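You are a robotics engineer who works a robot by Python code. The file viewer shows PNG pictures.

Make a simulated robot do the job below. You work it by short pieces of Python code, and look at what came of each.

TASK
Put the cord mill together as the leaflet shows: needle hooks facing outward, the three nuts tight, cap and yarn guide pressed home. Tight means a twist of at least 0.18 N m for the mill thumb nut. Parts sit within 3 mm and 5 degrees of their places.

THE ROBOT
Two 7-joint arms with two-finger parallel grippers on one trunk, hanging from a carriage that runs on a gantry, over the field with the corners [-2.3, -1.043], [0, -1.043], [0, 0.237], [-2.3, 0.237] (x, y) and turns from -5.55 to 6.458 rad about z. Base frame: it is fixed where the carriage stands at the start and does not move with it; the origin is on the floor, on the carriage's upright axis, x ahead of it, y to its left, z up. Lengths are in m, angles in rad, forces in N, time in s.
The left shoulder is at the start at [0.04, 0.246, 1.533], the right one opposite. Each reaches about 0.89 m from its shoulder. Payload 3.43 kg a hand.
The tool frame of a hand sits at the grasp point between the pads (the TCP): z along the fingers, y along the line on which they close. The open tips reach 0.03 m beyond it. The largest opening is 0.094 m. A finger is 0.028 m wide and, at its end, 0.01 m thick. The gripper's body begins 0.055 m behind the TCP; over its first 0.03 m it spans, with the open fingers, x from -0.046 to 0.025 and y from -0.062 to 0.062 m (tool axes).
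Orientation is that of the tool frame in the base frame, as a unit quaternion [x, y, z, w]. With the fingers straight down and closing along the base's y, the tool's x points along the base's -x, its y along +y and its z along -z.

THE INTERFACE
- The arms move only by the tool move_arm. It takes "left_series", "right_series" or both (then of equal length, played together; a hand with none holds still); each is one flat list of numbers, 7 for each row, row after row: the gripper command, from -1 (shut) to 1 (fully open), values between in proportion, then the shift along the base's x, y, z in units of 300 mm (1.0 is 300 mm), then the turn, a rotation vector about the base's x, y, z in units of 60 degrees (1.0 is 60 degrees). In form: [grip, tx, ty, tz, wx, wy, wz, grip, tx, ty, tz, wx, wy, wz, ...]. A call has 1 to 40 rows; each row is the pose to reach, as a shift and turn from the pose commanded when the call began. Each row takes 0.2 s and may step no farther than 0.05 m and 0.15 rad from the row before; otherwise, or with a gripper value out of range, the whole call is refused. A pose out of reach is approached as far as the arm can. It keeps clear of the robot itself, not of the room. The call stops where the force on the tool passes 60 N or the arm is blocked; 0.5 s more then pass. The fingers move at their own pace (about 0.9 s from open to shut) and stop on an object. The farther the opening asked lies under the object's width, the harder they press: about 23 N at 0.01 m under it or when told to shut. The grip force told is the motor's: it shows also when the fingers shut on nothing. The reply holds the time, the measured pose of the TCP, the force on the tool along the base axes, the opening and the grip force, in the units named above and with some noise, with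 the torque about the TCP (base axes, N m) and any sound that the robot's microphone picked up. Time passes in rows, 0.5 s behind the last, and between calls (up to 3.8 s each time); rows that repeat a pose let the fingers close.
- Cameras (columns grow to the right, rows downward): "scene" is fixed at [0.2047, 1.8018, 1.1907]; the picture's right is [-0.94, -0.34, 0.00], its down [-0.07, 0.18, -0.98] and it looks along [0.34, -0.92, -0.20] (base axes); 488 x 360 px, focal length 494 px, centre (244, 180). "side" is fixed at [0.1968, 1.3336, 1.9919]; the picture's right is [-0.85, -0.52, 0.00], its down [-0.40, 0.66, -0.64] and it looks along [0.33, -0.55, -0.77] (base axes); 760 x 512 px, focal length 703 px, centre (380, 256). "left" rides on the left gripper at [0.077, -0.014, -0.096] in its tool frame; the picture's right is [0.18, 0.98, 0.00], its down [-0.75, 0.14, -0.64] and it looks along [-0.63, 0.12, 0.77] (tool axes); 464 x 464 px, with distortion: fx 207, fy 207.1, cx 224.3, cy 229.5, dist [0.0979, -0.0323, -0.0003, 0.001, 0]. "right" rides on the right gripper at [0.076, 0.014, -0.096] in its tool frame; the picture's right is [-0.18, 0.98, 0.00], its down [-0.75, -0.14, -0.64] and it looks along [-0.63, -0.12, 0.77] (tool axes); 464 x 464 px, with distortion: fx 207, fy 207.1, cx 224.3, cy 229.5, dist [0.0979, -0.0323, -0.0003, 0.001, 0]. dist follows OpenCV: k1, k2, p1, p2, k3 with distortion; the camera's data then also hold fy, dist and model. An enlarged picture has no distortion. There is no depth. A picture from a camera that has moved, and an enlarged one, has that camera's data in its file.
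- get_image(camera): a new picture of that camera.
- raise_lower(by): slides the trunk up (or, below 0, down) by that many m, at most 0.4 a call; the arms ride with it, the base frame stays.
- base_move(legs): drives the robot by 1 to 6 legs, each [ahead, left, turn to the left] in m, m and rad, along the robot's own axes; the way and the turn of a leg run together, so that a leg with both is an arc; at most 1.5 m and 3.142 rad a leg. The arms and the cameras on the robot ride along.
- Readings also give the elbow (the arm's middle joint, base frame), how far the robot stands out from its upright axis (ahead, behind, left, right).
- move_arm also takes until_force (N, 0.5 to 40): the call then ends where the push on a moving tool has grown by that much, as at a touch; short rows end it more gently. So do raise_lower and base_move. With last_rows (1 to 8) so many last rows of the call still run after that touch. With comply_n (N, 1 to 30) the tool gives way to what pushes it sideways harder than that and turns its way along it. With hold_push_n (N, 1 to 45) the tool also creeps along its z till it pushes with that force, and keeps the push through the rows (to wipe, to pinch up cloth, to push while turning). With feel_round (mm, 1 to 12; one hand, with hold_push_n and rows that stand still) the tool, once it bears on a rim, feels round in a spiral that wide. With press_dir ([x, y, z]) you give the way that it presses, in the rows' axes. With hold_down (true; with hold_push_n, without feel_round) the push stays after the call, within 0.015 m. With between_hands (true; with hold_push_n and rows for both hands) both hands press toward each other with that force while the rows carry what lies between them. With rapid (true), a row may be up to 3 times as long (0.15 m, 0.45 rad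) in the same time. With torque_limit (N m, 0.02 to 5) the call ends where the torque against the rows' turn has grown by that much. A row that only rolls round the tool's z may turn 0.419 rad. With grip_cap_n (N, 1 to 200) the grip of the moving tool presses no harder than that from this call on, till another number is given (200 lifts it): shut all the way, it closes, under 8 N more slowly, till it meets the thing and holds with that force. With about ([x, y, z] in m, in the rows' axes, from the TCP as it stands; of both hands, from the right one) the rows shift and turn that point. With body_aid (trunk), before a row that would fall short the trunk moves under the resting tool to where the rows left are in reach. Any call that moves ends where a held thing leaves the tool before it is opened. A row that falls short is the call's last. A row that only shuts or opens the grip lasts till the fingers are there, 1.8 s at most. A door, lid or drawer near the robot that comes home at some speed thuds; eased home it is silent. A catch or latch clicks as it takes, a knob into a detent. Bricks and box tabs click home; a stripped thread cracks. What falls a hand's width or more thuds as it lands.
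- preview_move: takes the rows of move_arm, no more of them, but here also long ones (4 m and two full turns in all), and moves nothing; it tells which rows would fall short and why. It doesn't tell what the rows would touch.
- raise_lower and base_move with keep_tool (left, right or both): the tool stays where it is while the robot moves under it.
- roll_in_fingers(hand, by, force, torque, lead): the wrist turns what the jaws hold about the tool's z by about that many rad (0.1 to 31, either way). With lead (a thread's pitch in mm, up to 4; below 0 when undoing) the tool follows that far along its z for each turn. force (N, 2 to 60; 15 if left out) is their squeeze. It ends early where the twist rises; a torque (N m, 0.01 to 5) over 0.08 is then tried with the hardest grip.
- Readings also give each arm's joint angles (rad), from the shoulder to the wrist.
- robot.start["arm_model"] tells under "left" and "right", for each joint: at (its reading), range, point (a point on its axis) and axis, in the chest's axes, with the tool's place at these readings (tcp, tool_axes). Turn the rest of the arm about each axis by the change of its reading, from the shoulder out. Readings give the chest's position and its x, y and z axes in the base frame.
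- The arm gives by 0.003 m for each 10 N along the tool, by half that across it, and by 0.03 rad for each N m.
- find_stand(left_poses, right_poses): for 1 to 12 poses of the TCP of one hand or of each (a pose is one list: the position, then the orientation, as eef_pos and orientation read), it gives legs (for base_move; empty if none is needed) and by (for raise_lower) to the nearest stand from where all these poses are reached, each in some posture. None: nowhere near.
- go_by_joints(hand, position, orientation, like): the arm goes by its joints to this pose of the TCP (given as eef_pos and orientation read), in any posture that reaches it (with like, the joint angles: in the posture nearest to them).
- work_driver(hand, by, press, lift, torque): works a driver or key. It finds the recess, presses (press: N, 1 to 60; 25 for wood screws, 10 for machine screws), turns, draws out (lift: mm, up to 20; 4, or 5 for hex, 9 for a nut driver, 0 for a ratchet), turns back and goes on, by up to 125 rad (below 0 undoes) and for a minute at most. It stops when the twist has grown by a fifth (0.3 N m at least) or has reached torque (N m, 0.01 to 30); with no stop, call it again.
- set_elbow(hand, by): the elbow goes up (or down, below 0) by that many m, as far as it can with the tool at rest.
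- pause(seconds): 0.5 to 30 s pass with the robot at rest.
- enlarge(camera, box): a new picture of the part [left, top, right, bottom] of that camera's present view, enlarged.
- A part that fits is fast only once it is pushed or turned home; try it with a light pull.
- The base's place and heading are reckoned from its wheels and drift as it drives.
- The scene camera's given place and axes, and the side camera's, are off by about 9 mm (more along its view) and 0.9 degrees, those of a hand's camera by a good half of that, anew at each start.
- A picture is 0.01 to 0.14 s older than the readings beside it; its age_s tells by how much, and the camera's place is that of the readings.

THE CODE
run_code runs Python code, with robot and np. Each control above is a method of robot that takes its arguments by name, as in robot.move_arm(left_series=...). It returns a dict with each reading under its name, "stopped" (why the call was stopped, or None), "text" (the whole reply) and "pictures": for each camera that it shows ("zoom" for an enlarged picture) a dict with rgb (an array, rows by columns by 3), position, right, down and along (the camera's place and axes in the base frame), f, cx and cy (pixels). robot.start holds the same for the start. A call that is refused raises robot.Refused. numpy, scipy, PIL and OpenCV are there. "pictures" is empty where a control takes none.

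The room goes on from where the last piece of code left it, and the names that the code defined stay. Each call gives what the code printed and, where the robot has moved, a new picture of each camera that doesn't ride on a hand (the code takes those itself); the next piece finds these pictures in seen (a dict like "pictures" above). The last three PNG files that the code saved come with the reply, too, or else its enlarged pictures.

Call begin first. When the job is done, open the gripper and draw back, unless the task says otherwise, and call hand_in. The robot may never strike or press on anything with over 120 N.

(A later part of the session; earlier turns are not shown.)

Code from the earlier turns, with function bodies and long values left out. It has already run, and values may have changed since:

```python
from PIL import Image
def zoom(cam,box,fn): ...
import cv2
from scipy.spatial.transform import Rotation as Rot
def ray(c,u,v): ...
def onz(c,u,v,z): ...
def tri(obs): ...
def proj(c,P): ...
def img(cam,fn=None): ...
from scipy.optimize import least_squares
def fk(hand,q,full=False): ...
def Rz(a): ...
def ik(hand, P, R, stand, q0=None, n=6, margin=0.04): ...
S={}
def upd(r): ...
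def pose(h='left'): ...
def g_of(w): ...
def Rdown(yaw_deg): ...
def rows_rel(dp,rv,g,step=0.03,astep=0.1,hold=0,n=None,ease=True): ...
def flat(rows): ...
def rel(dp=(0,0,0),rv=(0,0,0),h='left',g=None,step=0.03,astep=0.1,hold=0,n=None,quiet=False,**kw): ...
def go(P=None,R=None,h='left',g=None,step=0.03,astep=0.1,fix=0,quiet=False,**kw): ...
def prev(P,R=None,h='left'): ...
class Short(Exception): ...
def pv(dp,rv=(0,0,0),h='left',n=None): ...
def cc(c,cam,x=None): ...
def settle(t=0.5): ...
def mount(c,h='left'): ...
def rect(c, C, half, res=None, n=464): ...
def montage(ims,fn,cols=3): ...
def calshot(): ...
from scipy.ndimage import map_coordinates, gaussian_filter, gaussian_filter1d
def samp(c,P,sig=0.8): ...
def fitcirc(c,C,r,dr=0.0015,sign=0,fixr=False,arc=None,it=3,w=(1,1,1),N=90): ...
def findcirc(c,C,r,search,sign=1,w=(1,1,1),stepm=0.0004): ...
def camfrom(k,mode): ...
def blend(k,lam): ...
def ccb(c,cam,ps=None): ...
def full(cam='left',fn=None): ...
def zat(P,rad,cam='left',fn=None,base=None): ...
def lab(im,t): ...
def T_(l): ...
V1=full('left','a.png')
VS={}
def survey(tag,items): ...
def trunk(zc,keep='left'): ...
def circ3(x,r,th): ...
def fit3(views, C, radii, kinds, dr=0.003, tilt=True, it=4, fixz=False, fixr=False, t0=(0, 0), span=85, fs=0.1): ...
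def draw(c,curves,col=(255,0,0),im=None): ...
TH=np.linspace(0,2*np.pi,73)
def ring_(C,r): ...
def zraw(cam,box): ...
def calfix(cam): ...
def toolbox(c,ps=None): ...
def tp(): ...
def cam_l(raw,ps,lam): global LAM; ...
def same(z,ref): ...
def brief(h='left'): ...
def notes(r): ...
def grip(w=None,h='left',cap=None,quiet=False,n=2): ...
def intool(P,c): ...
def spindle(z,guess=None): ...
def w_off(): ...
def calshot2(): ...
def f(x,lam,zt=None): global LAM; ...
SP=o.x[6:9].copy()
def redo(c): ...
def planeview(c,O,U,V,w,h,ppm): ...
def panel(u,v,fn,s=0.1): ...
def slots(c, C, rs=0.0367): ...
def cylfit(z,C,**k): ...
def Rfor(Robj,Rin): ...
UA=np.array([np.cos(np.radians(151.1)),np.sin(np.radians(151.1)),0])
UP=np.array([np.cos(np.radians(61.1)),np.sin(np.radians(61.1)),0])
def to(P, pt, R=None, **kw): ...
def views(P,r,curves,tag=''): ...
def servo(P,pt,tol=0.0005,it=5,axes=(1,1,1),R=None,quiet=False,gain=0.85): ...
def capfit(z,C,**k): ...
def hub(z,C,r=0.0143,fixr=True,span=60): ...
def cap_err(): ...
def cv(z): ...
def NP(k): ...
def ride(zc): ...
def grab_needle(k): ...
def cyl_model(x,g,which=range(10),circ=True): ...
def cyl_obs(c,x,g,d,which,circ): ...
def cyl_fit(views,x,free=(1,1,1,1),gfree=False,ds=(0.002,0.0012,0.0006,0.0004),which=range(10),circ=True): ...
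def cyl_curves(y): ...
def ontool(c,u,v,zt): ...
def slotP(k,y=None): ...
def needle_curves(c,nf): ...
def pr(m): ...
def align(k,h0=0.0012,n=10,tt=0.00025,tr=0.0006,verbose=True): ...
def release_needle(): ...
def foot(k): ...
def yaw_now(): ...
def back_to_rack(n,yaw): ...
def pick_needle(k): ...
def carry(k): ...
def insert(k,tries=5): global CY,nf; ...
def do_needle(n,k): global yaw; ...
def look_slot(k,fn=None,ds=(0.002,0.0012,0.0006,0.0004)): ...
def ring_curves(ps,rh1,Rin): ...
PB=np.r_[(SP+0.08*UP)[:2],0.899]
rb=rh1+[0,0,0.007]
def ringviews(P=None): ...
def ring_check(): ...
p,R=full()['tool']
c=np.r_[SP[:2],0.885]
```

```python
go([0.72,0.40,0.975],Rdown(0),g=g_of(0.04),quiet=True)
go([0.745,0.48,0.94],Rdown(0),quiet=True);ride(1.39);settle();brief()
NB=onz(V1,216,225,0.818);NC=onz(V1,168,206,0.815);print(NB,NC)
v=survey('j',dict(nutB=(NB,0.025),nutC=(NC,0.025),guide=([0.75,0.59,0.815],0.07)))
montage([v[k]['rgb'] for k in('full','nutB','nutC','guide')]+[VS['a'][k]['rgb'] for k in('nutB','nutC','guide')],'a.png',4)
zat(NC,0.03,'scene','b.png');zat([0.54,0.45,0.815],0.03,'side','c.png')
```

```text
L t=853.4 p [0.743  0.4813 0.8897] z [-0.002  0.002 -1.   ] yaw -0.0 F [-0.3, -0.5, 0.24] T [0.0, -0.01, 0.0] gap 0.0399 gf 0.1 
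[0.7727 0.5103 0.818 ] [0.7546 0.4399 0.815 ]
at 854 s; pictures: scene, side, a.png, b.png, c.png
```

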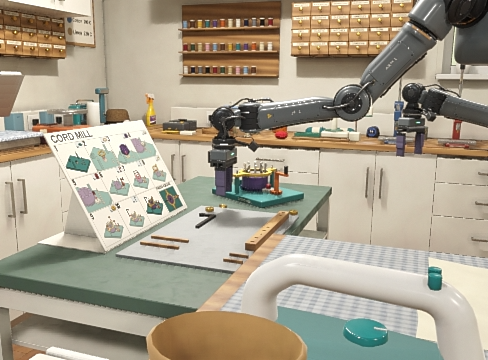

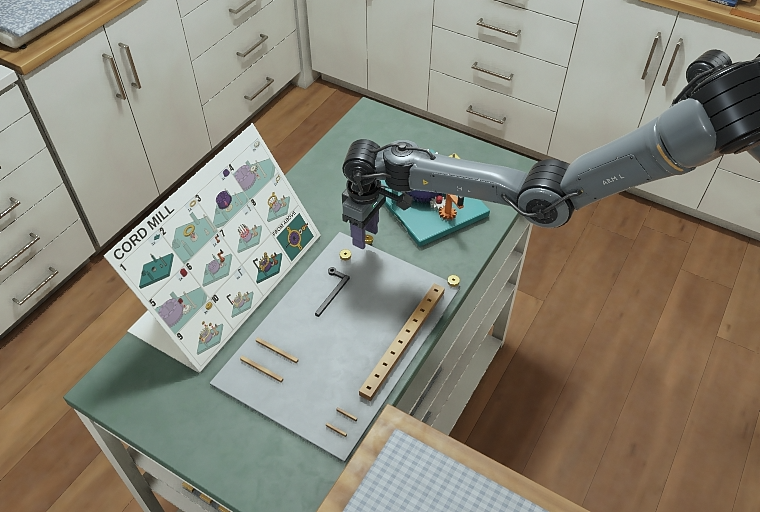

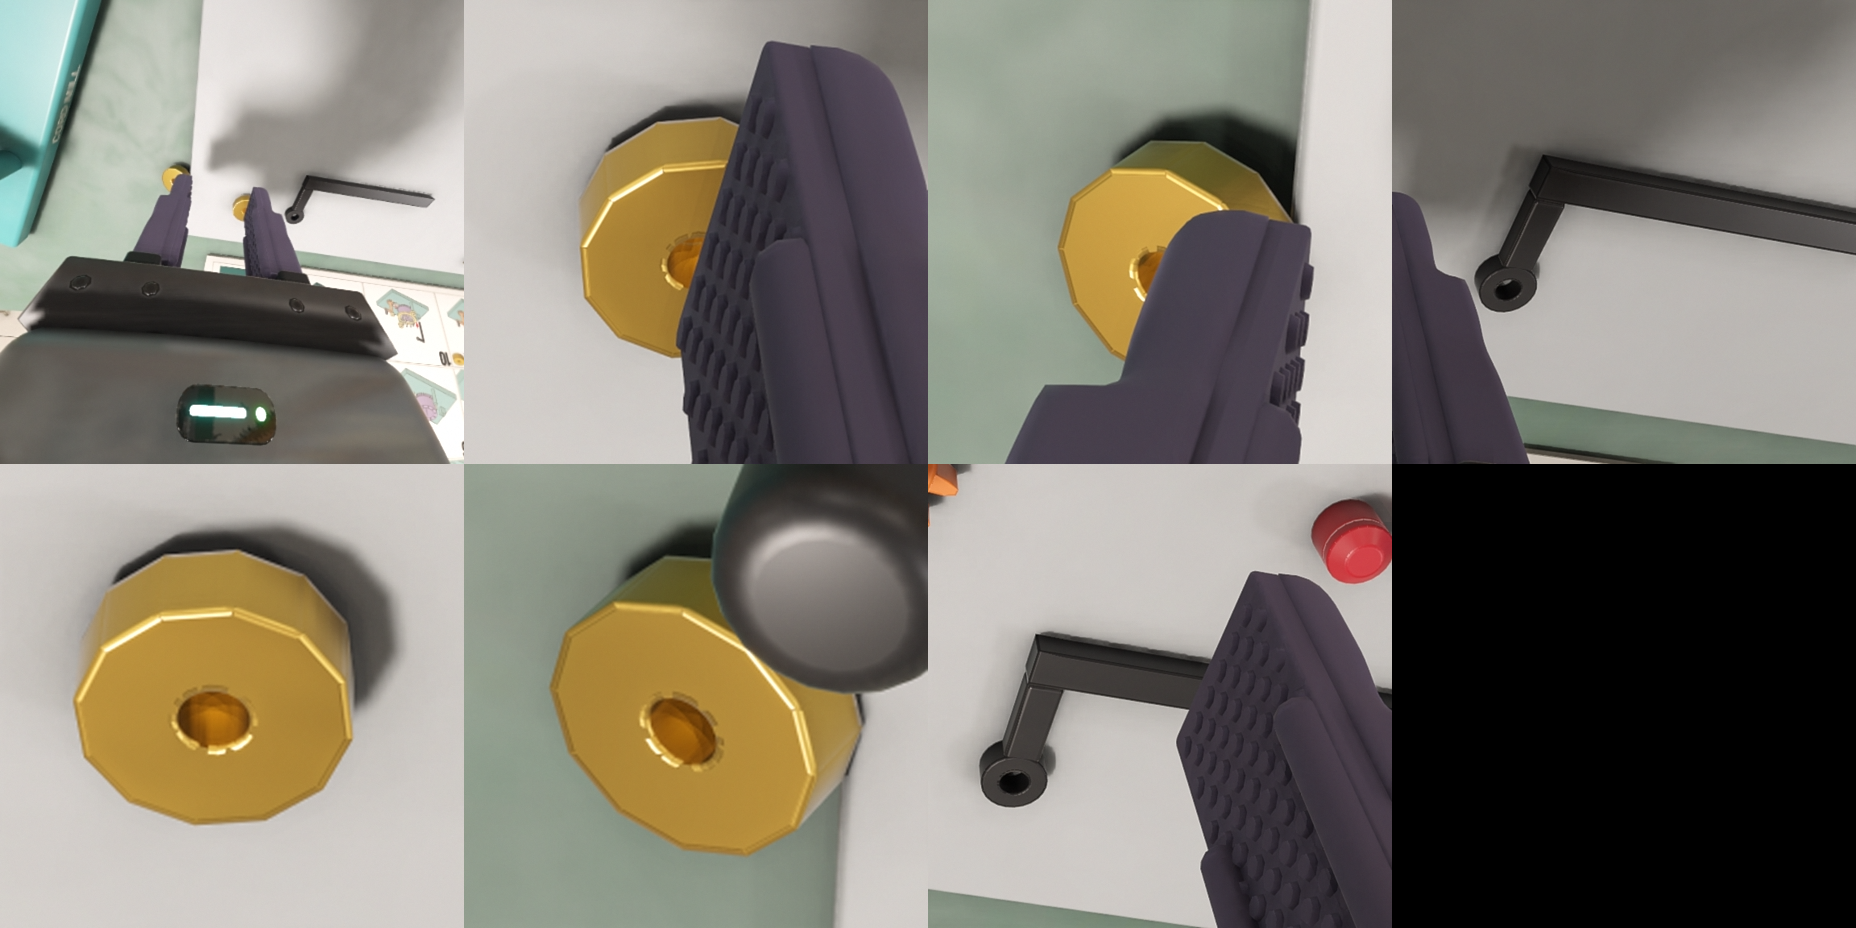

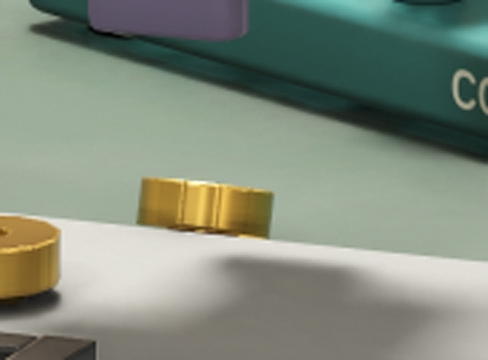

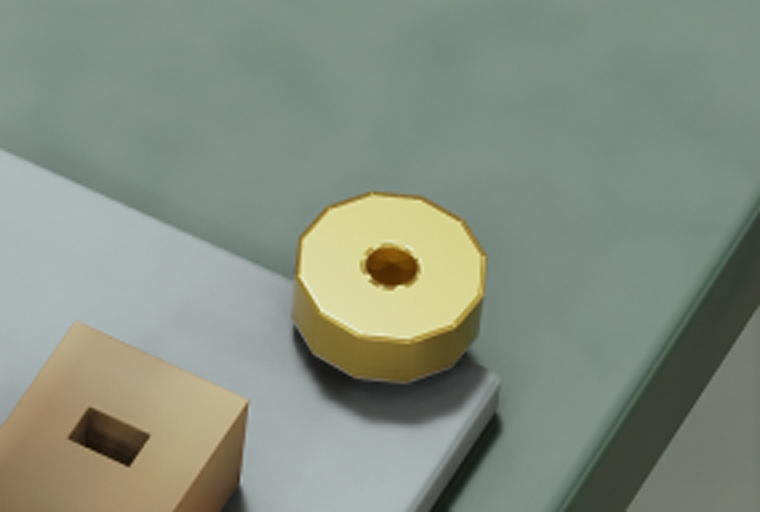

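```python
def nutR(x): return Rot.from_rotvec([x[3],x[4],0]).as_matrix()@Rz(x[5])
def nut_model(x,ap,rh):
    R=nutR(x);P=[];N=[];T=[]
    for k in range(12):
        t=k*np.pi/6;u=R@[np.cos(t),np.sin(t),0];v=R@[-np.sin(t),np.cos(t),0]
        for q in np.linspace(-.7,.7,6): P.append(x[:3]+ap*u+q*ap*0.268*v);N.append(u);T.append(0)
    for t in np.linspace(0,2*np.pi,36,endpoint=False):
        u=R@[np.cos(t),np.sin(t),0];P.append(x[:3]+rh*u);N.append(u);T.append(1)
    return np.array(P),np.array(N),np.array(T)
NG=[0.0126,0.0032]
def nut_fit(views,x,free=(1,1,0,0,0,1),gfree=False,ds=(0.002,0.0012,0.0007,0.0004)):
    y=np.r_[x[:6],NG].astype(float);fr=np.r_[free,[gfree,True]].astype(bool)
    for d in ds:
        P,N,T=nut_model(y,y[6],y[7]);s=np.linspace(-d,d,41);obs=[]
        for c in views:
            vd=P-c['position'];vd/=np.linalg.norm(vd,axis=1)[:,None];dt=(vd*N).sum(1)
            vis=np.where(T==0,dt>-0.02,dt<0.0)
            I=samp(c,(P[:,None]+N[:,None]*s[None,:,None]).reshape(-1,3),0.8).reshape(len(P),41,3)
            yl=(I[...,0]+I[...,1])/2-I[...,2]
            g=np.where((T==0)[:,None],-np.gradient(yl,axis=1),np.gradient(I[...,1],axis=1));g=np.nan_to_num(g);j=g.argmax(1)
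            ok=vis&(j>0)&(j<40)&(g.max(1)/(s[1]-s[0])*1e-3>25)
            obs.append((c['position'],ok,P+N*s[j][:,None]-c['position']))
        def f(t):
            w=y.copy();w[fr]=t;P,N,T=nut_model(w,w[6],w[7]);n=nutR(w)[:,2];out=[]
            for o,ok,D in obs:
                E=o+D*(((w[:3]-o)@n)/(D@n))[:,None];out.append((((E-P)*N).sum(1)*1e3)[ok])
            return np.concatenate(out+[[(w[7]-0.0032)*300]])
        o=least_squares(f,y[fr],loss='cauchy',f_scale=max(0.05,d*150),x_scale=np.array([1e-3]*3+[3e-2]*3+[1e-3]*2)[fr]);y[fr]=o.x
    return y,dict(n=int((abs(o.fun)<0.12).sum()),of=len(o.fun),med=round(float(np.median(abs(o.fun))),3))
def nut_best(views,C,tilt=(0,0),**k):
    rs=[nut_fit(views,np.r_[C,tilt,np.radians(a)],**k) for a in(0,10,20)];return max(rs,key=lambda r:r[1]['n'])
def nut_curves(y):
    R=nutR(y);t=np.arange(13)*np.pi/6+np.pi/12;r=y[6]/np.cos(np.pi/12)
    return [y[:3]+np.c_[r*np.cos(t),r*np.sin(t),0*t]@R.T,y[:3]+np.c_[y[7]*np.cos(TH),y[7]*np.sin(TH),0*TH]@R.T]
NB=onz(VS['a']['nutB'],214,721-464,0.818)
print(nut_best([VS['a']['nutB']],NB,gfree=True))
ride(1.36);go([NB[0],NB[1],0.865],Rdown(0),hold=2)
z=zat(NB,0.022);y,i=nut_best([z],NB,gfree=True);print(y,np.degrees(y[5]),i)
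y2,i=nut_fit([z,VS['a']['nutB']],y,free=(1,1,1,0,0,1),gfree=True);print(y2,i)
Image.fromarray(draw(z,nut_curves(y))).save('a.png');zat(NB,0.025,'scene','b.png')
```

```text
(array([ 0.7766,  0.5093,  0.818 ,  0.    ,  0.    , -0.2457,  0.0126,  0.0034]), {'n': 55, 'of': 55, 'med': 0.016})
L t=856.1 p [0.7766 0.5097 0.8651] z [-0.002  0.002 -1.   ] yaw -0.0 F [0.49, 0.49, -0.13] T [-0.01, 0.03, -0.06] gap 0.0399 gf 0.0 
[ 0.7765  0.5112  0.818   0.      0.     -0.2464  0.0127  0.0034] -14.117263987416594 {'n': 49, 'of': 49, 'med': 0.011}
[ 0.7753  0.5111  0.8201  0.      0.     -0.2451  0.0125  0.0033] {'n': 55, 'of': 58, 'med': 0.018}
at 856 s; pictures: scene, side, a.png, b.png
```

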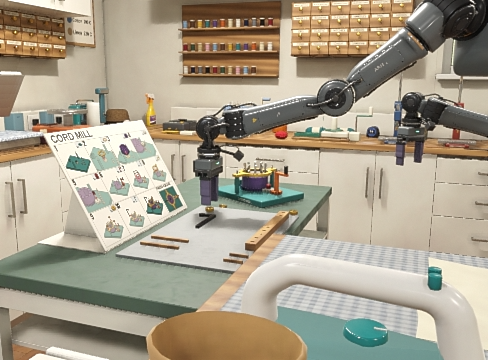

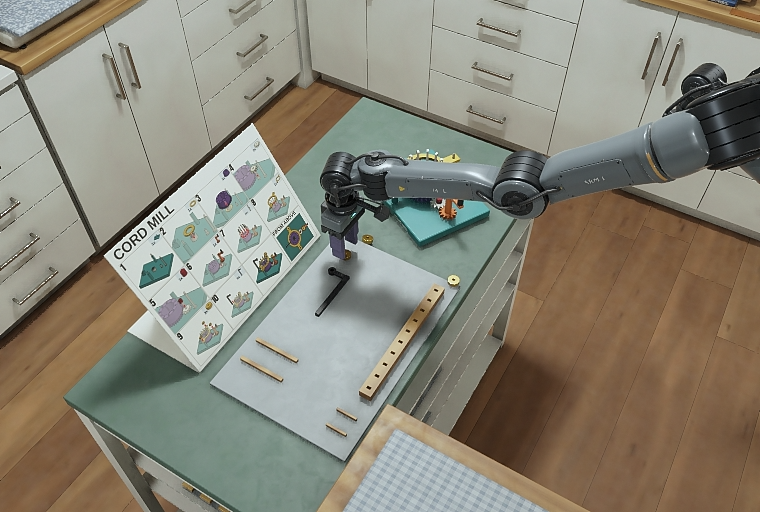

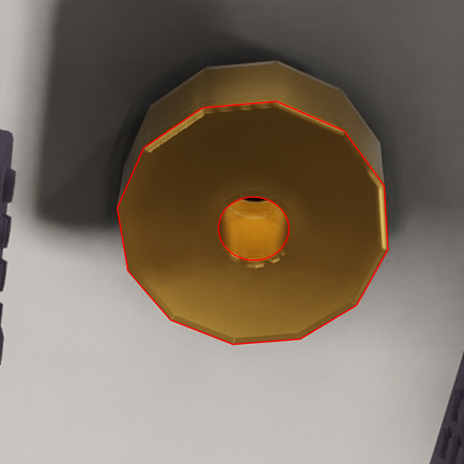

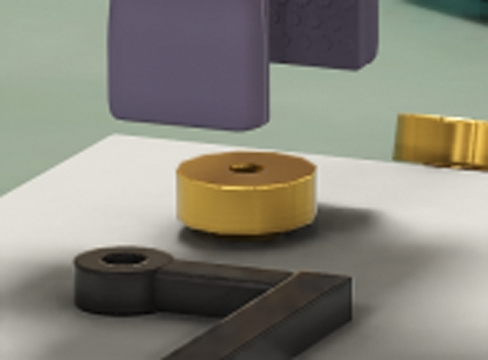

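```python
NG[0]=0.01256;ZN=0.8195
def nut_centre(C,R,ztcp,n=6,tol=0.00045,free=(1,1,0,0,0,1),y0=None):
    # put the tool's axis through the nut, by sight
    y=y0
    for i in range(n):
        z=zat(C,0.022);y,inf=(nut_best([z],C,free=free) if y is None else nut_fit([z],y,free=free));C=y[:3]
        d=intool(C,z);print('  nut in tool',(d*1e3).round(2),inf)
        if np.hypot(d[0],d[1])<tol and abs(d[2]-ztcp)<0.001: break
        e=z['tool'][1]@[d[0],d[1],d[2]-ztcp];big=np.linalg.norm(e)>0.003
        rel(e*(0.95 if big else 0.45),step=0.003,hold=2 if big else 1,quiet=True,**(dict(until_force=4) if big else {}))
    return y,z
Rn=Rdown(-14.1)
go([0.7757,0.5111,0.858],Rn,g=g_of(0.034),hold=1,quiet=True)
y,z=nut_centre(np.r_[0.7757,0.5111,ZN],Rn,0.0225)
grip(0.029,quiet=True);grip(0.012,cap=200)
rel([0,0,0.025],step=0.004,hold=2)
p,R=full()['tool'];z=zat(p+R@[0,0,0.023],0.022);y,inf=nut_fit([z],np.r_[p+R@[0,0,0.0225],0,0,y[5]],free=(1,1,1,0,0,1));print(intool(y[:3],z),inf)
Image.fromarray(draw(z,nut_curves(y))).save('a.png');zat(p+R@[0,0,0.028],0.022,'scene','b.png')
```

```text
nut in tool [ 0.77 -0.28 37.91] {'n': 44, 'of': 52, 'med': 0.039}
  nut in tool [-0.42 -2.03 22.71] {'n': 35, 'of': 49, 'med': 0.053}
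  nut in tool [-0.51 -0.64 21.74] {'n': 36, 'of': 48, 'med': 0.045}
  nut in tool [-0.67  0.1  24.18] {'n': 48, 'of': 48, 'med': 0.021}
  nut in tool [ 0.77  0.25 22.44] {'n': 35, 'of': 48, 'med': 0.05}
  nut in tool [-0.89  0.45 22.58] {'n': 41, 'of': 47, 'med': 0.035}
L t=863.7 p [0.7726 0.5087 0.8416] z [-0.001 -0.004 -1.   ] yaw -14.4 F [-0.13, 0.0, -0.15] T [0.02, 0.04, 0.01] gap 0.0241 gf 22.4 
L t=865.6 p [0.7751 0.5116 0.8676] z [-0.001 -0.004 -1.   ] yaw -14.4 F [0.0, -0.16, -0.29] T [0.01, -0.01, 0.02] gap 0.0241 gf 23.1 
[-0.0022  0.      0.0245] {'n': 34, 'of': 40, 'med': 0.019}
at 866 s; pictures: scene, side, a.png, b.png
```

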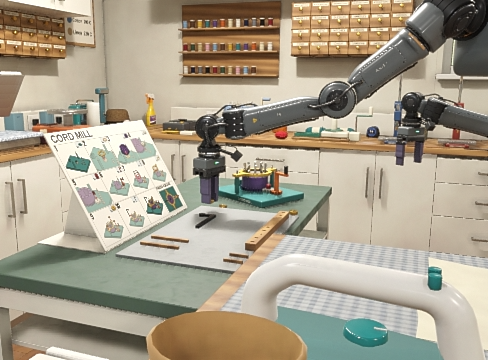

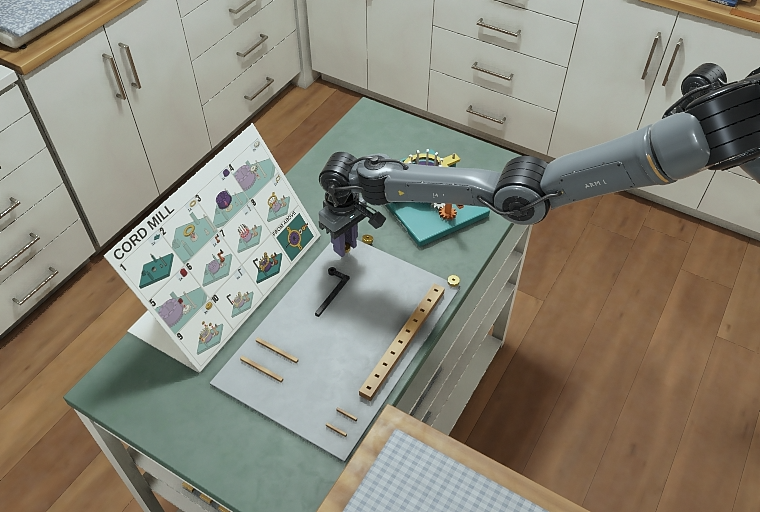

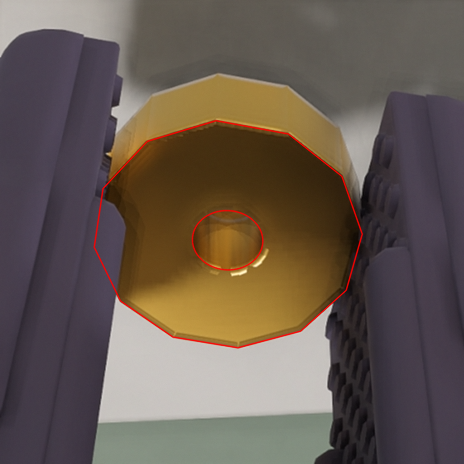

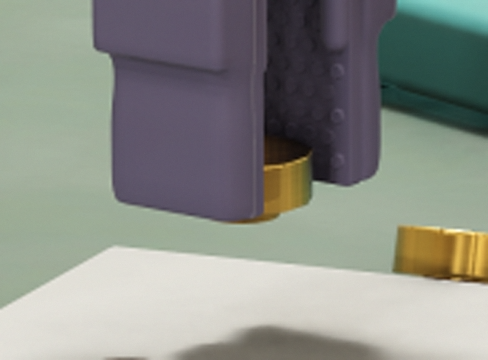

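```python
ride(1.44)
go([0.74,0.45,0.96],Rdown(-68),hold=2)
p,R=full()['tool'];z3=zat(p+R@[0,0,0.027],0.018,'scene');z=zat(p+R@[0,0,0.023],0.022)
im=planeview(z3,p+R@[0,0.025,0.012],-R[:,1],R[:,2],0.05,0.03,16000)
for k in range(0,30,2): cv2.line(im,(0,k*16),(12,k*16),(255,0,0),1);cv2.putText(im,'%d'%(12+k),(14,k*16+4),0,0.4,(255,0,0),1)
Image.fromarray(im).save('a.png');print(R.T@(z3['position']-p))
for zz in(0.0225,0.0235,0.0245):
    y,inf=nut_best([z],p+R@[-0.001,0,zz],gfree=True);print(intool(y[:3],z),y[6:],inf)
Image.fromarray(draw(z,nut_curves(y))).save('b.png')
```

```text
L t=869.6 p [0.7393 0.4502 0.959 ] z [ 0.002 -0.001 -1.   ] yaw -68.0 F [-0.07, -0.17, 0.02] T [0.0, 0.0, 0.01] gap 0.0232 gf 22.9 
[ 1.4491  0.0164 -0.2243]
[-0.0009 -0.0001  0.0225] [0.0124 0.0034] {'n': 35, 'of': 39, 'med': 0.019}
[-0.0016 -0.0001  0.0235] [0.0124 0.0034] {'n': 34, 'of': 37, 'med': 0.02}
[-0.0023  0.      0.0245] [0.0126 0.0034] {'n': 35, 'of': 39, 'med': 0.016}
at 870 s; pictures: scene, side, a.png, b.png
```

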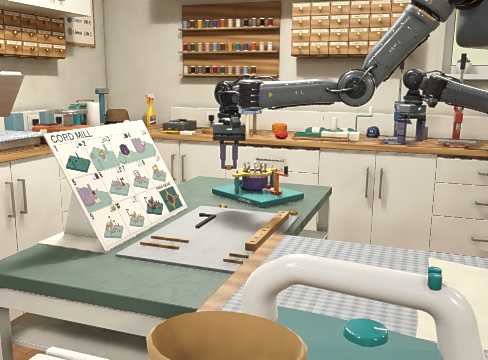

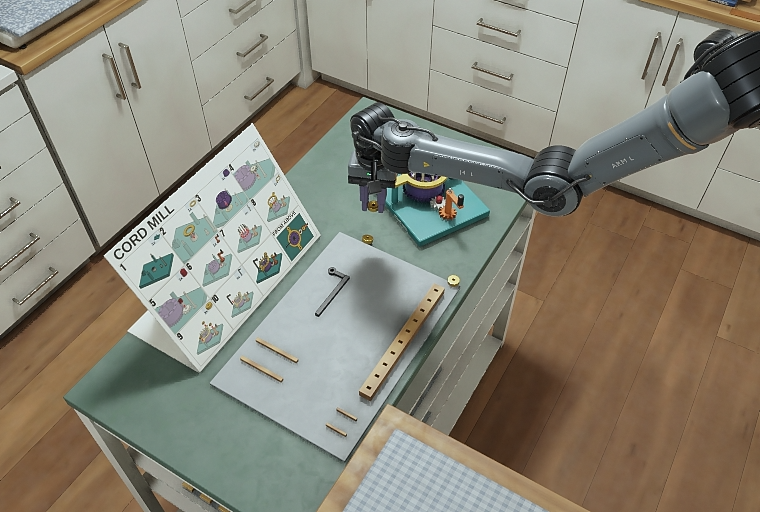

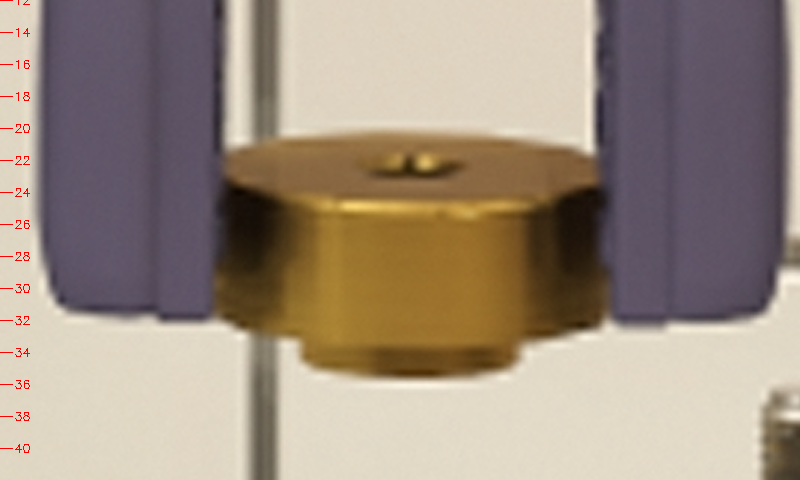

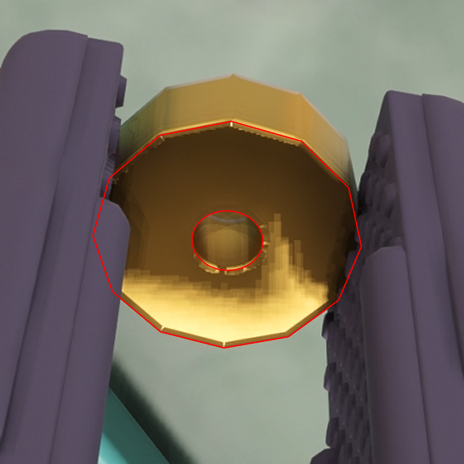

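```python
NG[0]=0.01236
def nut_in_hand(zz=0.0224,fn=None):
    p,R=full()['tool'];z=zat(p+R@[0,0,0.023],0.022);p,R=z['tool']
    y,inf=nut_best([z],p+R@[-0.001,0,zz]);d=intool(y[:3],z);ph=np.degrees(y[5]-np.arctan2(R[1,0],R[0,0]))%30
    print('in hand',(d*1e3).round(2),'phase %.1f'%ph,inf,'gap',S['left_finger_gap'])
    if fn: Image.fromarray(draw(z,nut_curves(y))).save(fn)
    return d
nut_in_hand();settle(2.0);d=nut_in_hand()
Rn=Rdown(-29)
go([PB[0],PB[1],0.965],Rn,hold=2);d=nut_in_hand()
nb=d+[0,0,0.012]
servo(PB+[0,0,0.03],nb,R=Rn,it=2,gain=0.45);print(S['left_joint angles'],S['chest position'])
z=zat(PB,0.025);Image.fromarray(draw(z,[ring_(PB,0.002),ring_(np.r_[PB[:2],0.886],0.0037)])).save('a.png');zat(PB+[0,0,0.015],0.025,'scene','b.png')
```

```text
in hand [-0.86 -0.16 22.4 ] phase 23.3 {'n': 34, 'of': 35, 'med': 0.013} gap 0.0232
in hand [-0.87 -0.15 22.4 ] phase 23.3 {'n': 34, 'of': 38, 'med': 0.015} gap 0.0232
L t=873.7 p [0.7622 0.3176 0.9648] z [-0.004 -0.001 -1.   ] yaw -29.1 F [0.34, -0.33, -0.11] T [0.0, 0.01, 0.02] gap 0.0232 gf 22.5 
in hand [-0.84 -0.17 22.4 ] phase 23.4 {'n': 37, 'of': 39, 'med': 0.017} gap 0.0232
servo 2 [ 0.8 -0.1 -0.8] [ 0.1 -4.5  7.5]
[0.642, 0.267, 0.342, 0.855, 0.007, -1.548, -0.356] [0.0007, 0.2344, 1.4381]
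at 875 s; pictures: scene, side, a.png, b.png
```

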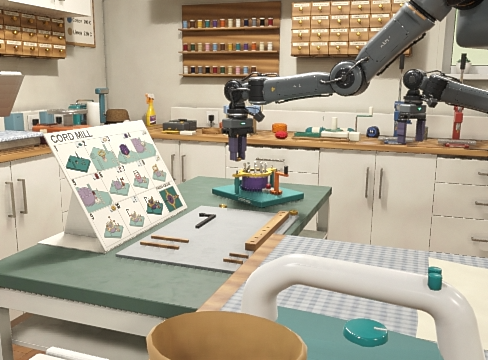

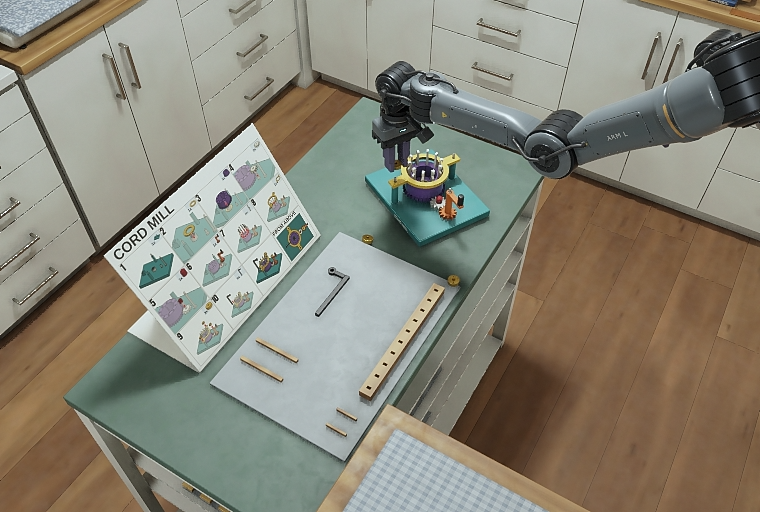

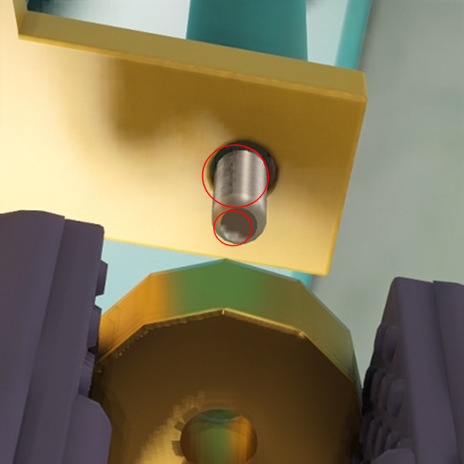

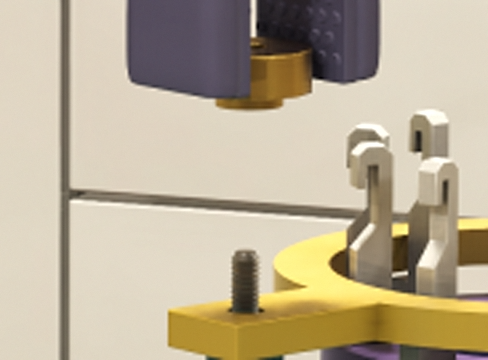

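```python
trunk(1.41)
servo(PB+[0,0,0.003],nb,R=Rn,it=6,gain=0.4,tol=0.0004)
za_=zat(PB,0.015,'scene')
r=rel([0,0,-0.007],step=0.0007,until_force=3)
p,R=full()['tool'];print('bottom-tip',((p+R@nb-PB)*1e3).round(2))
zb_=zat(PB,0.015,'scene');montage([za_['rgb'],zb_['rgb']],'b.png');zat(PB,0.02,'side','c.png');nut_in_hand(fn='a.png')
```

```text
servo 6 [-1.1  0.5  0.3] [ 2.2 -4.2 -4.1]
   >> stopped in row 7 (left hand): the force on the tool changed by as much as was asked
L t=882.2 p [0.7626 0.3168 0.934 ] z [-0.005 -0.003 -1.   ] yaw -28.8 F [0.4, -0.2, -0.6] T [0.0, 0.01, 0.0] gap 0.0232 gf 23.4 STOP
bottom-tip [ 1.22 -0.88  0.29]
in hand [-0.84 -0.17 22.4 ] phase 23.1 {'n': 42, 'of': 43, 'med': 0.02} gap 0.0232
at 882 s; pictures: scene, side, b.png, c.png, a.png
```

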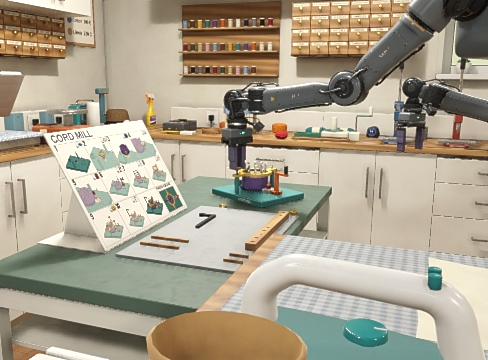

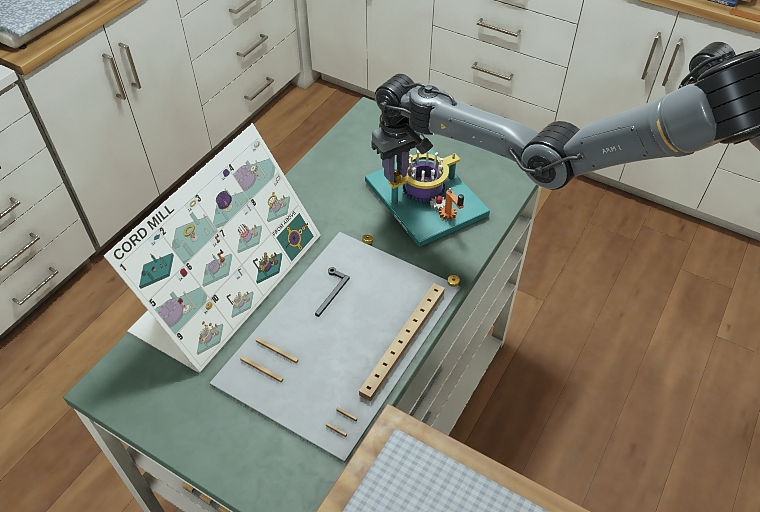

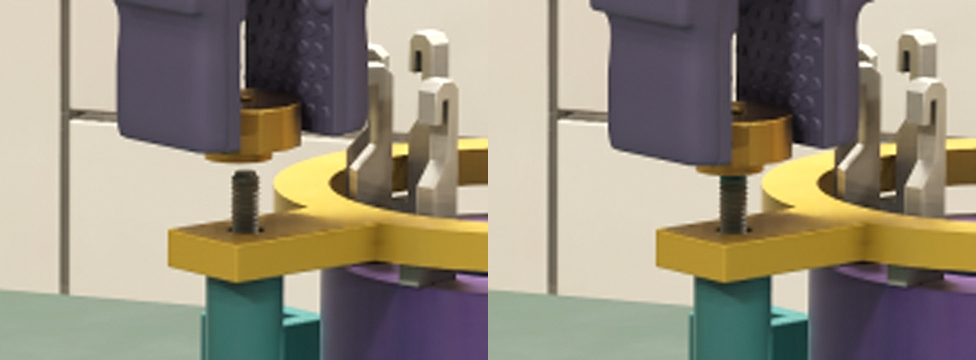

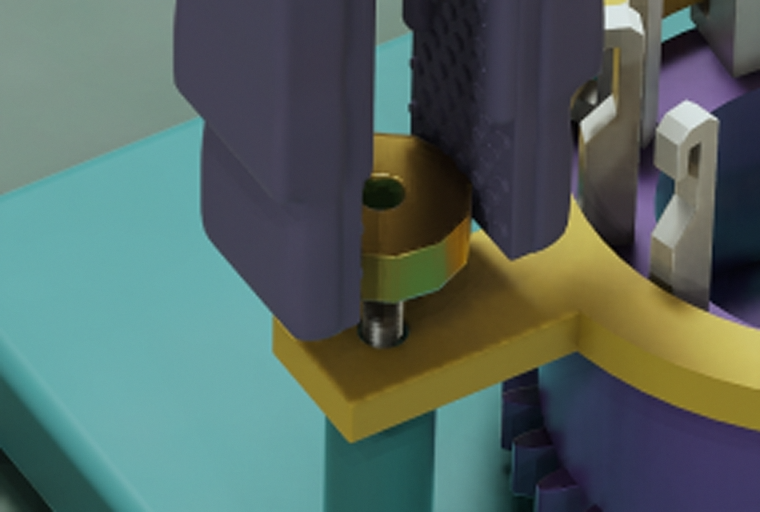

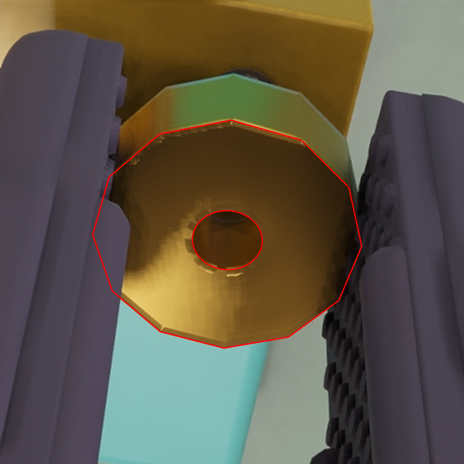

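```python
def edge_off(c,P,n,d=0.003,fn=lambda I:(I[...,0]+I[...,1])/2-I[...,2],sign=-1):
    s=np.linspace(-d,d,121);I=samp(c,(P[:,None]+s[None,:,None]*n).reshape(-1,3),0.8).reshape(len(P),121,3)
    g=np.nan_to_num(sign*np.gradient(fn(I),axis=1));g=gaussian_filter1d(g,1.5,axis=1);return float(np.median(s[g.argmax(1)])),float(np.std(s[g.argmax(1)]))
def lug_ref(c,Pst,sg):
    # sg=+1 for the post at +UP; camera on the +UA side
    b=np.r_[Pst[:2],0];ez=np.array([0,0,1.]);rg=lambda I:I[...,0]-I[...,1]*0.5-I[...,2]*0.5
    a,sa=edge_off(c,b+0.011*UA+0.878*ez+np.linspace(-0.012,0.008,15)[:,None]*UP*sg,UA,fn=rg)
    zend=0.886 if (c['position']-b)@UP*sg<0.012 else 0.878
    e,se=edge_off(c,b+0.012*UP*sg+zend*ez+np.linspace(0.004,0.010,10)[:,None]*UA,UP*sg,fn=rg)
    return b+a*UA+e*UP*sg,(sa,se)
rel([0,0,0.03],step=0.005,hold=2,quiet=True)
z=zat(PB-[0,0,0.008],0.025)
st=fit3([z],np.r_[PB[:2],0.8982],[0.003],'o',dr=0.0015,tilt=False,fixz=True,span=80,fixr=True);print(st)
lr,s_=lug_ref(z,PB,1);LOFF=(st[0][:3]-lr)*[1,1,0];print(LOFF*1e3,s_)
Image.fromarray(draw(z,[ring_(st[0],0.003)])).save('a.png')
def nut_err(Pst,sg):
    z=zat(Pst-[0,0,0.008],0.025);lr,s_=lug_ref(z,Pst,sg);p,R=z['tool'];e=lr+LOFF+[0,0,Pst[2]]-(p+R@nb)
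    print('  stud-nut',(e*1e3).round(2),'by reading',((Pst-(p+R@nb))[:2]*1e3).round(2),np.round(np.array(s_)*1e3,2));return e
def nut_align(Pst,sg,h=0.0015,n=8,tol=0.0004):
    for i in range(n):
        e=nut_err(Pst,sg)
        if np.linalg.norm(e[:2])<tol and -0.0008<-e[2]-h<0.001: break
        rel([e[0]*0.4,e[1]*0.4,(e[2]+h)*0.5],hold=1,quiet=True)
    return e
servo(PB+[0,0,0.003],nb,R=Rn,it=1)
nut_align(PB,1)
r=rel([0,0,-0.006],step=0.0007,until_force=3);nut_err(PB,1);zat(PB,0.015,'scene','b.png')
```

```text
(array([0.7615, 0.3171, 0.8982, 0.    , 0.    , 0.003 ]), 0.023, 1.0)
[-0.5697  0.1288  0.    ] (2.3570226039551646e-05, 0.0)
servo 1 [ 1.2 -2.2 -0.2] [-5.  -2.9  1. ]
  stud-nut [-0.31 -1.09 -3.2 ] by reading [ 1.21 -2.2 ] [0.03 0.02]
  stud-nut [ 0.49 -0.65 -2.84] by reading [ 1.01 -0.35] [0.02 0.  ]
  stud-nut [-0.58 -0.53 -1.78] by reading [ 0.92 -0.43] [0.03 0.02]
  stud-nut [-0.12  1.67 -1.57] by reading [-0.18  1.43] [0.02 0.  ]
  stud-nut [-0.34  0.76 -1.89] by reading [ 0.93 -0.27] [0.03 0.02]
  stud-nut [ 0.06  0.24 -1.78] by reading [ 0.99 -0.17] [0.02 0.03]
L t=890.2 p [0.7608 0.3171 0.9296] z [-0.003  0.005 -1.   ] yaw -29.1 F [-0.2, -0.9, -1.0] T [-0.03, -0.02, -0.02] gap 0.0232 gf 23.2 
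  stud-nut [-0.35 -0.27  4.48] by reading [0.42 0.18] [0.03 0.01]
at 890 s; pictures: scene, side, a.png, b.png
```

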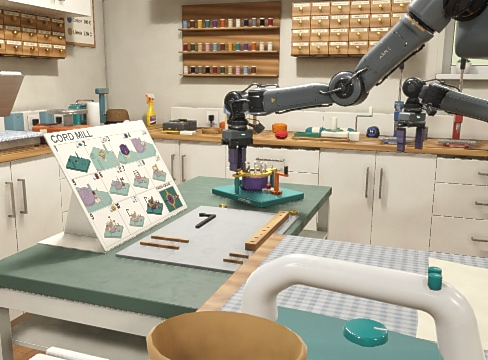

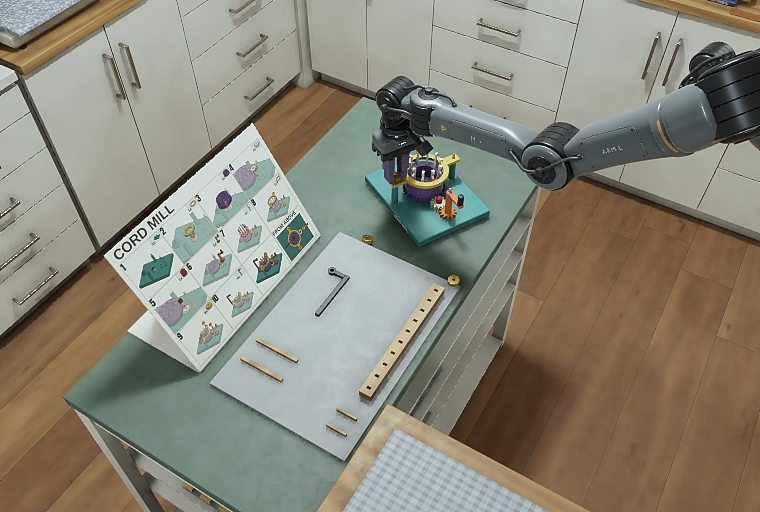

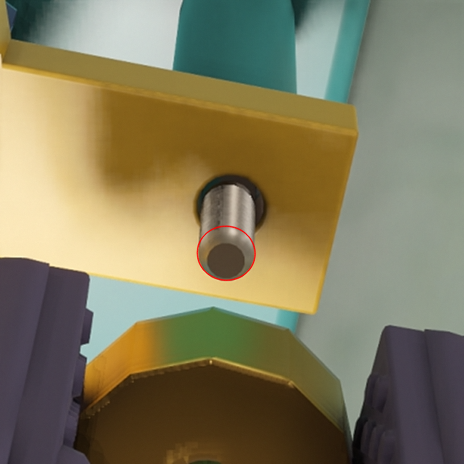

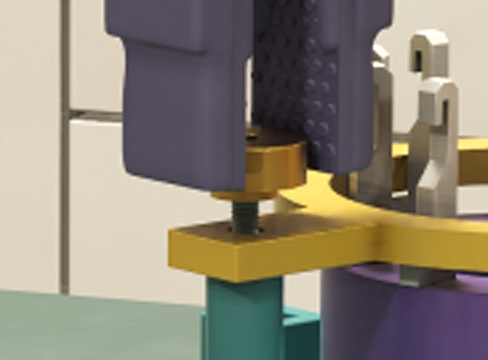

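```python
r=rel([0,0,-0.010],step=0.0007,until_force=3);nut_err(PB,1)
rel([0,0,-0.0005],hold=3);zat(PB,0.015,'scene','b.png');nut_in_hand(fn='a.png')
```

```text
>> stopped in row 6 (left hand): the force on the tool changed by as much as was asked
L t=892.0 p [0.7619 0.3161 0.9251] z [-0.005  0.005 -1.   ] yaw -29.1 F [-1.5, -1.5, 0.6] T [-0.04, 0.07, 0.0] gap 0.0232 gf 23.3 STOP
  stud-nut [-0.05 -0.11  8.89] by reading [-0.02  0.63] [0.04 0.02]
L t=892.8 p [0.7619 0.3161 0.9251] z [-0.005  0.005 -1.   ] yaw -29.1 F [-1.37, -1.08, -0.49] T [-0.07, 0.08, 0.01] gap 0.0232 gf 23.0 
in hand [-0.8  -0.17 22.4 ] phase 22.9 {'n': 42, 'of': 42, 'med': 0.017} gap 0.0232
at 893 s; pictures: scene, side, b.png, a.png
```

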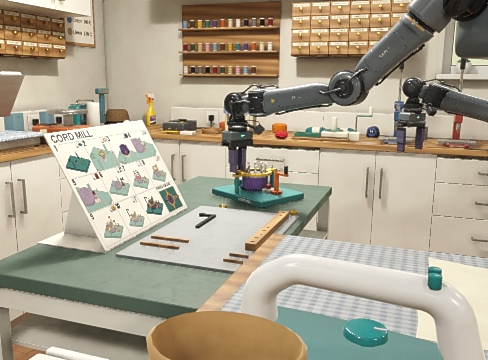

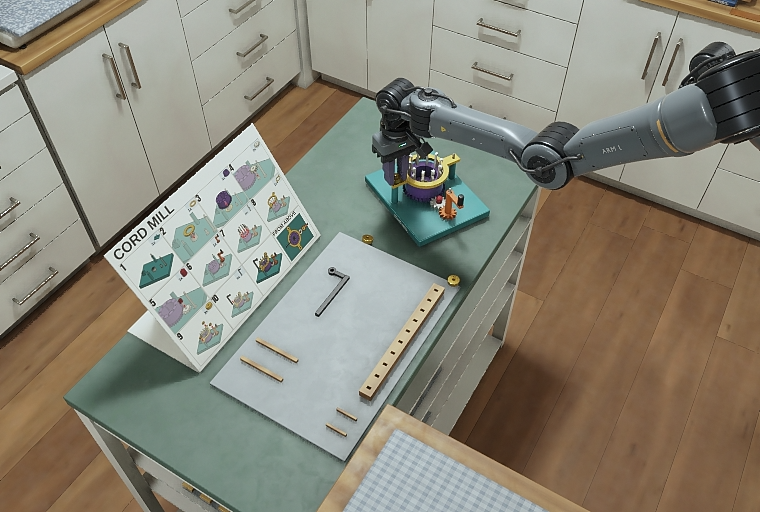

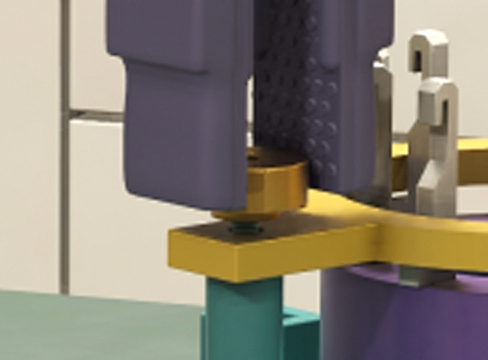

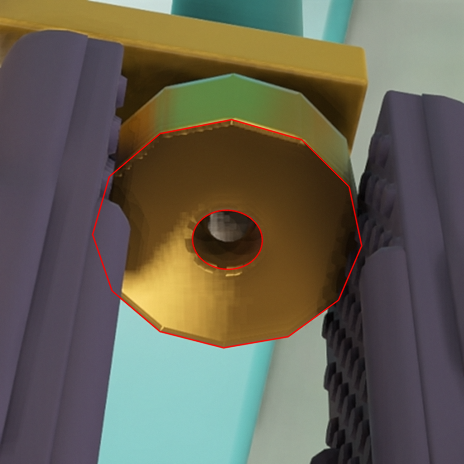

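```python
rel([-0.0003,-0.0003,-0.0008],hold=2)
ab=[float(t) for t in pose()[1]@nb]
r=rel([0,0,-0.0004],[0,0,-2.1],astep=0.12,about=ab,torque_limit=0.15,hold=2)
p,R=full()['tool'];print(((p+R@nb-PB)*1e3).round(2));zat(PB,0.015,'scene','b.png');nut_in_hand(fn='a.png')
```

```text
L t=893.5 p [0.7619 0.3161 0.9251] z [-0.003  0.005 -1.   ] yaw -29.1 F [-0.59, -1.53, 2.24] T [-0.06, 0.06, -0.02] gap 0.0232 gf 22.9 
L t=897.6 p [0.7633 0.3182 0.9252] z [ 0.009 -0.004 -1.   ] yaw -149.7 F [5.35, -0.63, -0.96] T [0.04, -0.08, 0.04] gap 0.0232 gf 23.2 
[ 0.73  0.69 -8.33]
in hand [-0.68 -0.41 22.4 ] phase 24.2 {'n': 26, 'of': 45, 'med': 0.082} gap 0.0232
at 898 s; pictures: scene, side, b.png, a.png
```

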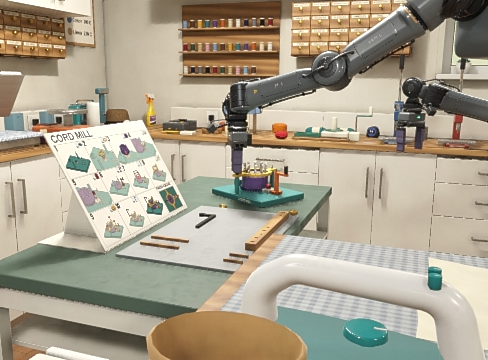

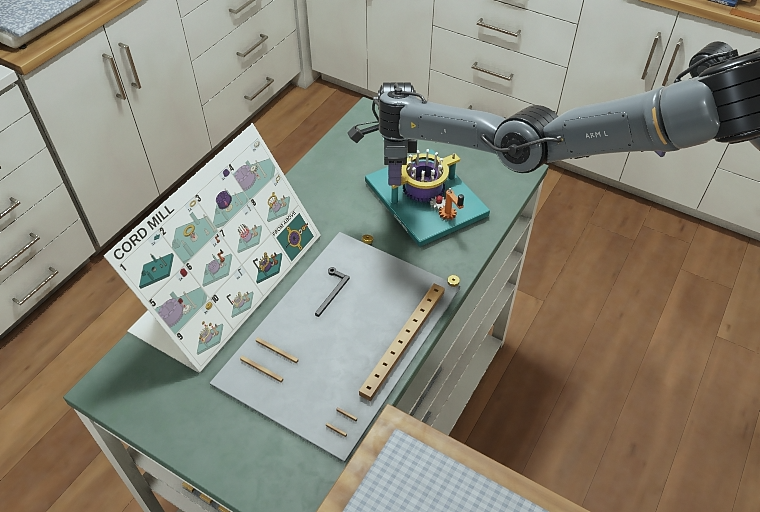

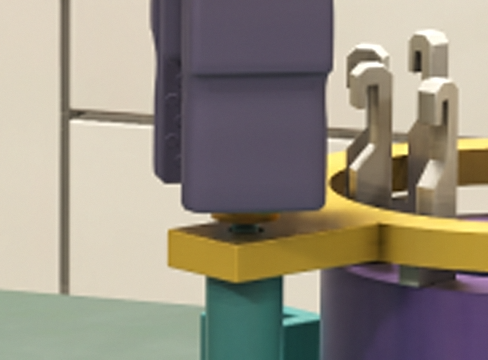

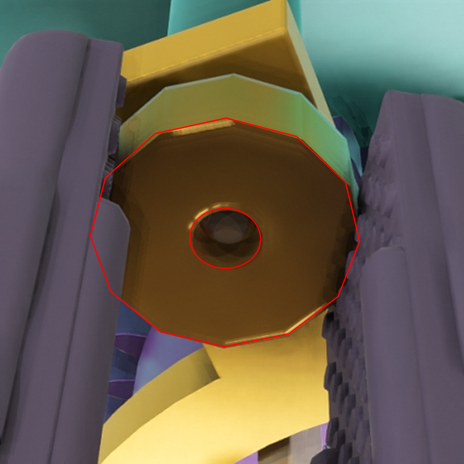

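```python
grip(0.033)
go(None,Rdown(-29),astep=0.14,quiet=True,hold=2)
NT=np.r_[PB[:2],0.902]
y,z=nut_centre(NT,None,0.0218,n=5,tol=0.0005)
zs_=[zat(PB,0.012,'scene')['rgb']]
r=upd(robot.roll_in_fingers(hand='left',by=6.28,force=15,torque=0.22,lead=1.0));print(r['text'])
zs_.append(zat(PB,0.012,'scene')['rgb']);montage(zs_,'b.png');zat(PB,0.02,fn='a.png')
```

```text
L t=899.0 p [0.7613 0.3187 0.9232] z [ 0.005 -0.003 -1.   ] yaw -149.7 F [2.92, -0.54, -0.51] T [0.01, 0.01, -0.01] gap 0.0333 gf 0.1 
  nut in tool [ 1.72 -0.48 21.61] {'n': 55, 'of': 55, 'med': 0.015}
  nut in tool [ 1.3   0.1  21.12] {'n': 55, 'of': 55, 'med': 0.019}
  nut in tool [-0.12 -0.3  21.75] {'n': 55, 'of': 55, 'med': 0.012}
clock: 921.9
left_eef_pos: [0.7618, 0.3165, 0.922]
left_orientation: [0.969, -0.249, -0.001, 0.0]
left_force: [0.0, 0.9, 0.8]
left_mean force: [-0.32, 0.03, 0.23]
left_wrist_torque: [0.02, 0.0, 0.01]
left_finger_gap: 0.0392
left_gripper_force: 0.0
left_joint angles: [0.976, 0.513, -0.251, 0.248, -1.018, -0.983, -2.409]
left_elbow: [0.4786, 0.397, 1.2652]
right_eef_pos: [0.2417, -0.0513, 0.9771]
right_orientation: [0.293, 0.956, 0.0, 0.0]
right_force: [0.1, 0.4, -0.1]
right_mean force: [0.19, -0.1, -0.04]
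right_wrist_torque: [0.02, -0.03, 0.01]
right_finger_gap: 0.094
right_gripper_force: 0.0
right_joint angles: [-0.044, 0.098, -0.504, 2.016, 0.182, -1.936, 0.34]
right_elbow: [-0.1062, -0.0167, 1.0698]
trunk travel left (down, up): [-0.642, 0.139]
robot x, y, heading: [0.0016, 0.2349, -0.598]
stands out: [0.688, 0.094, 0.598, 0.335]
chest position: [-0.0001, 0.2334, 1.4078]
chest axes: [[0.8278, -0.561, 0.0], [0.561, 0.8278, 0.0], [0.0, 0.0, 1.0]]
fingers rolled: 6.283
strokes: 3
at 922 s; pictures: scene, side, b.png, a.png
```

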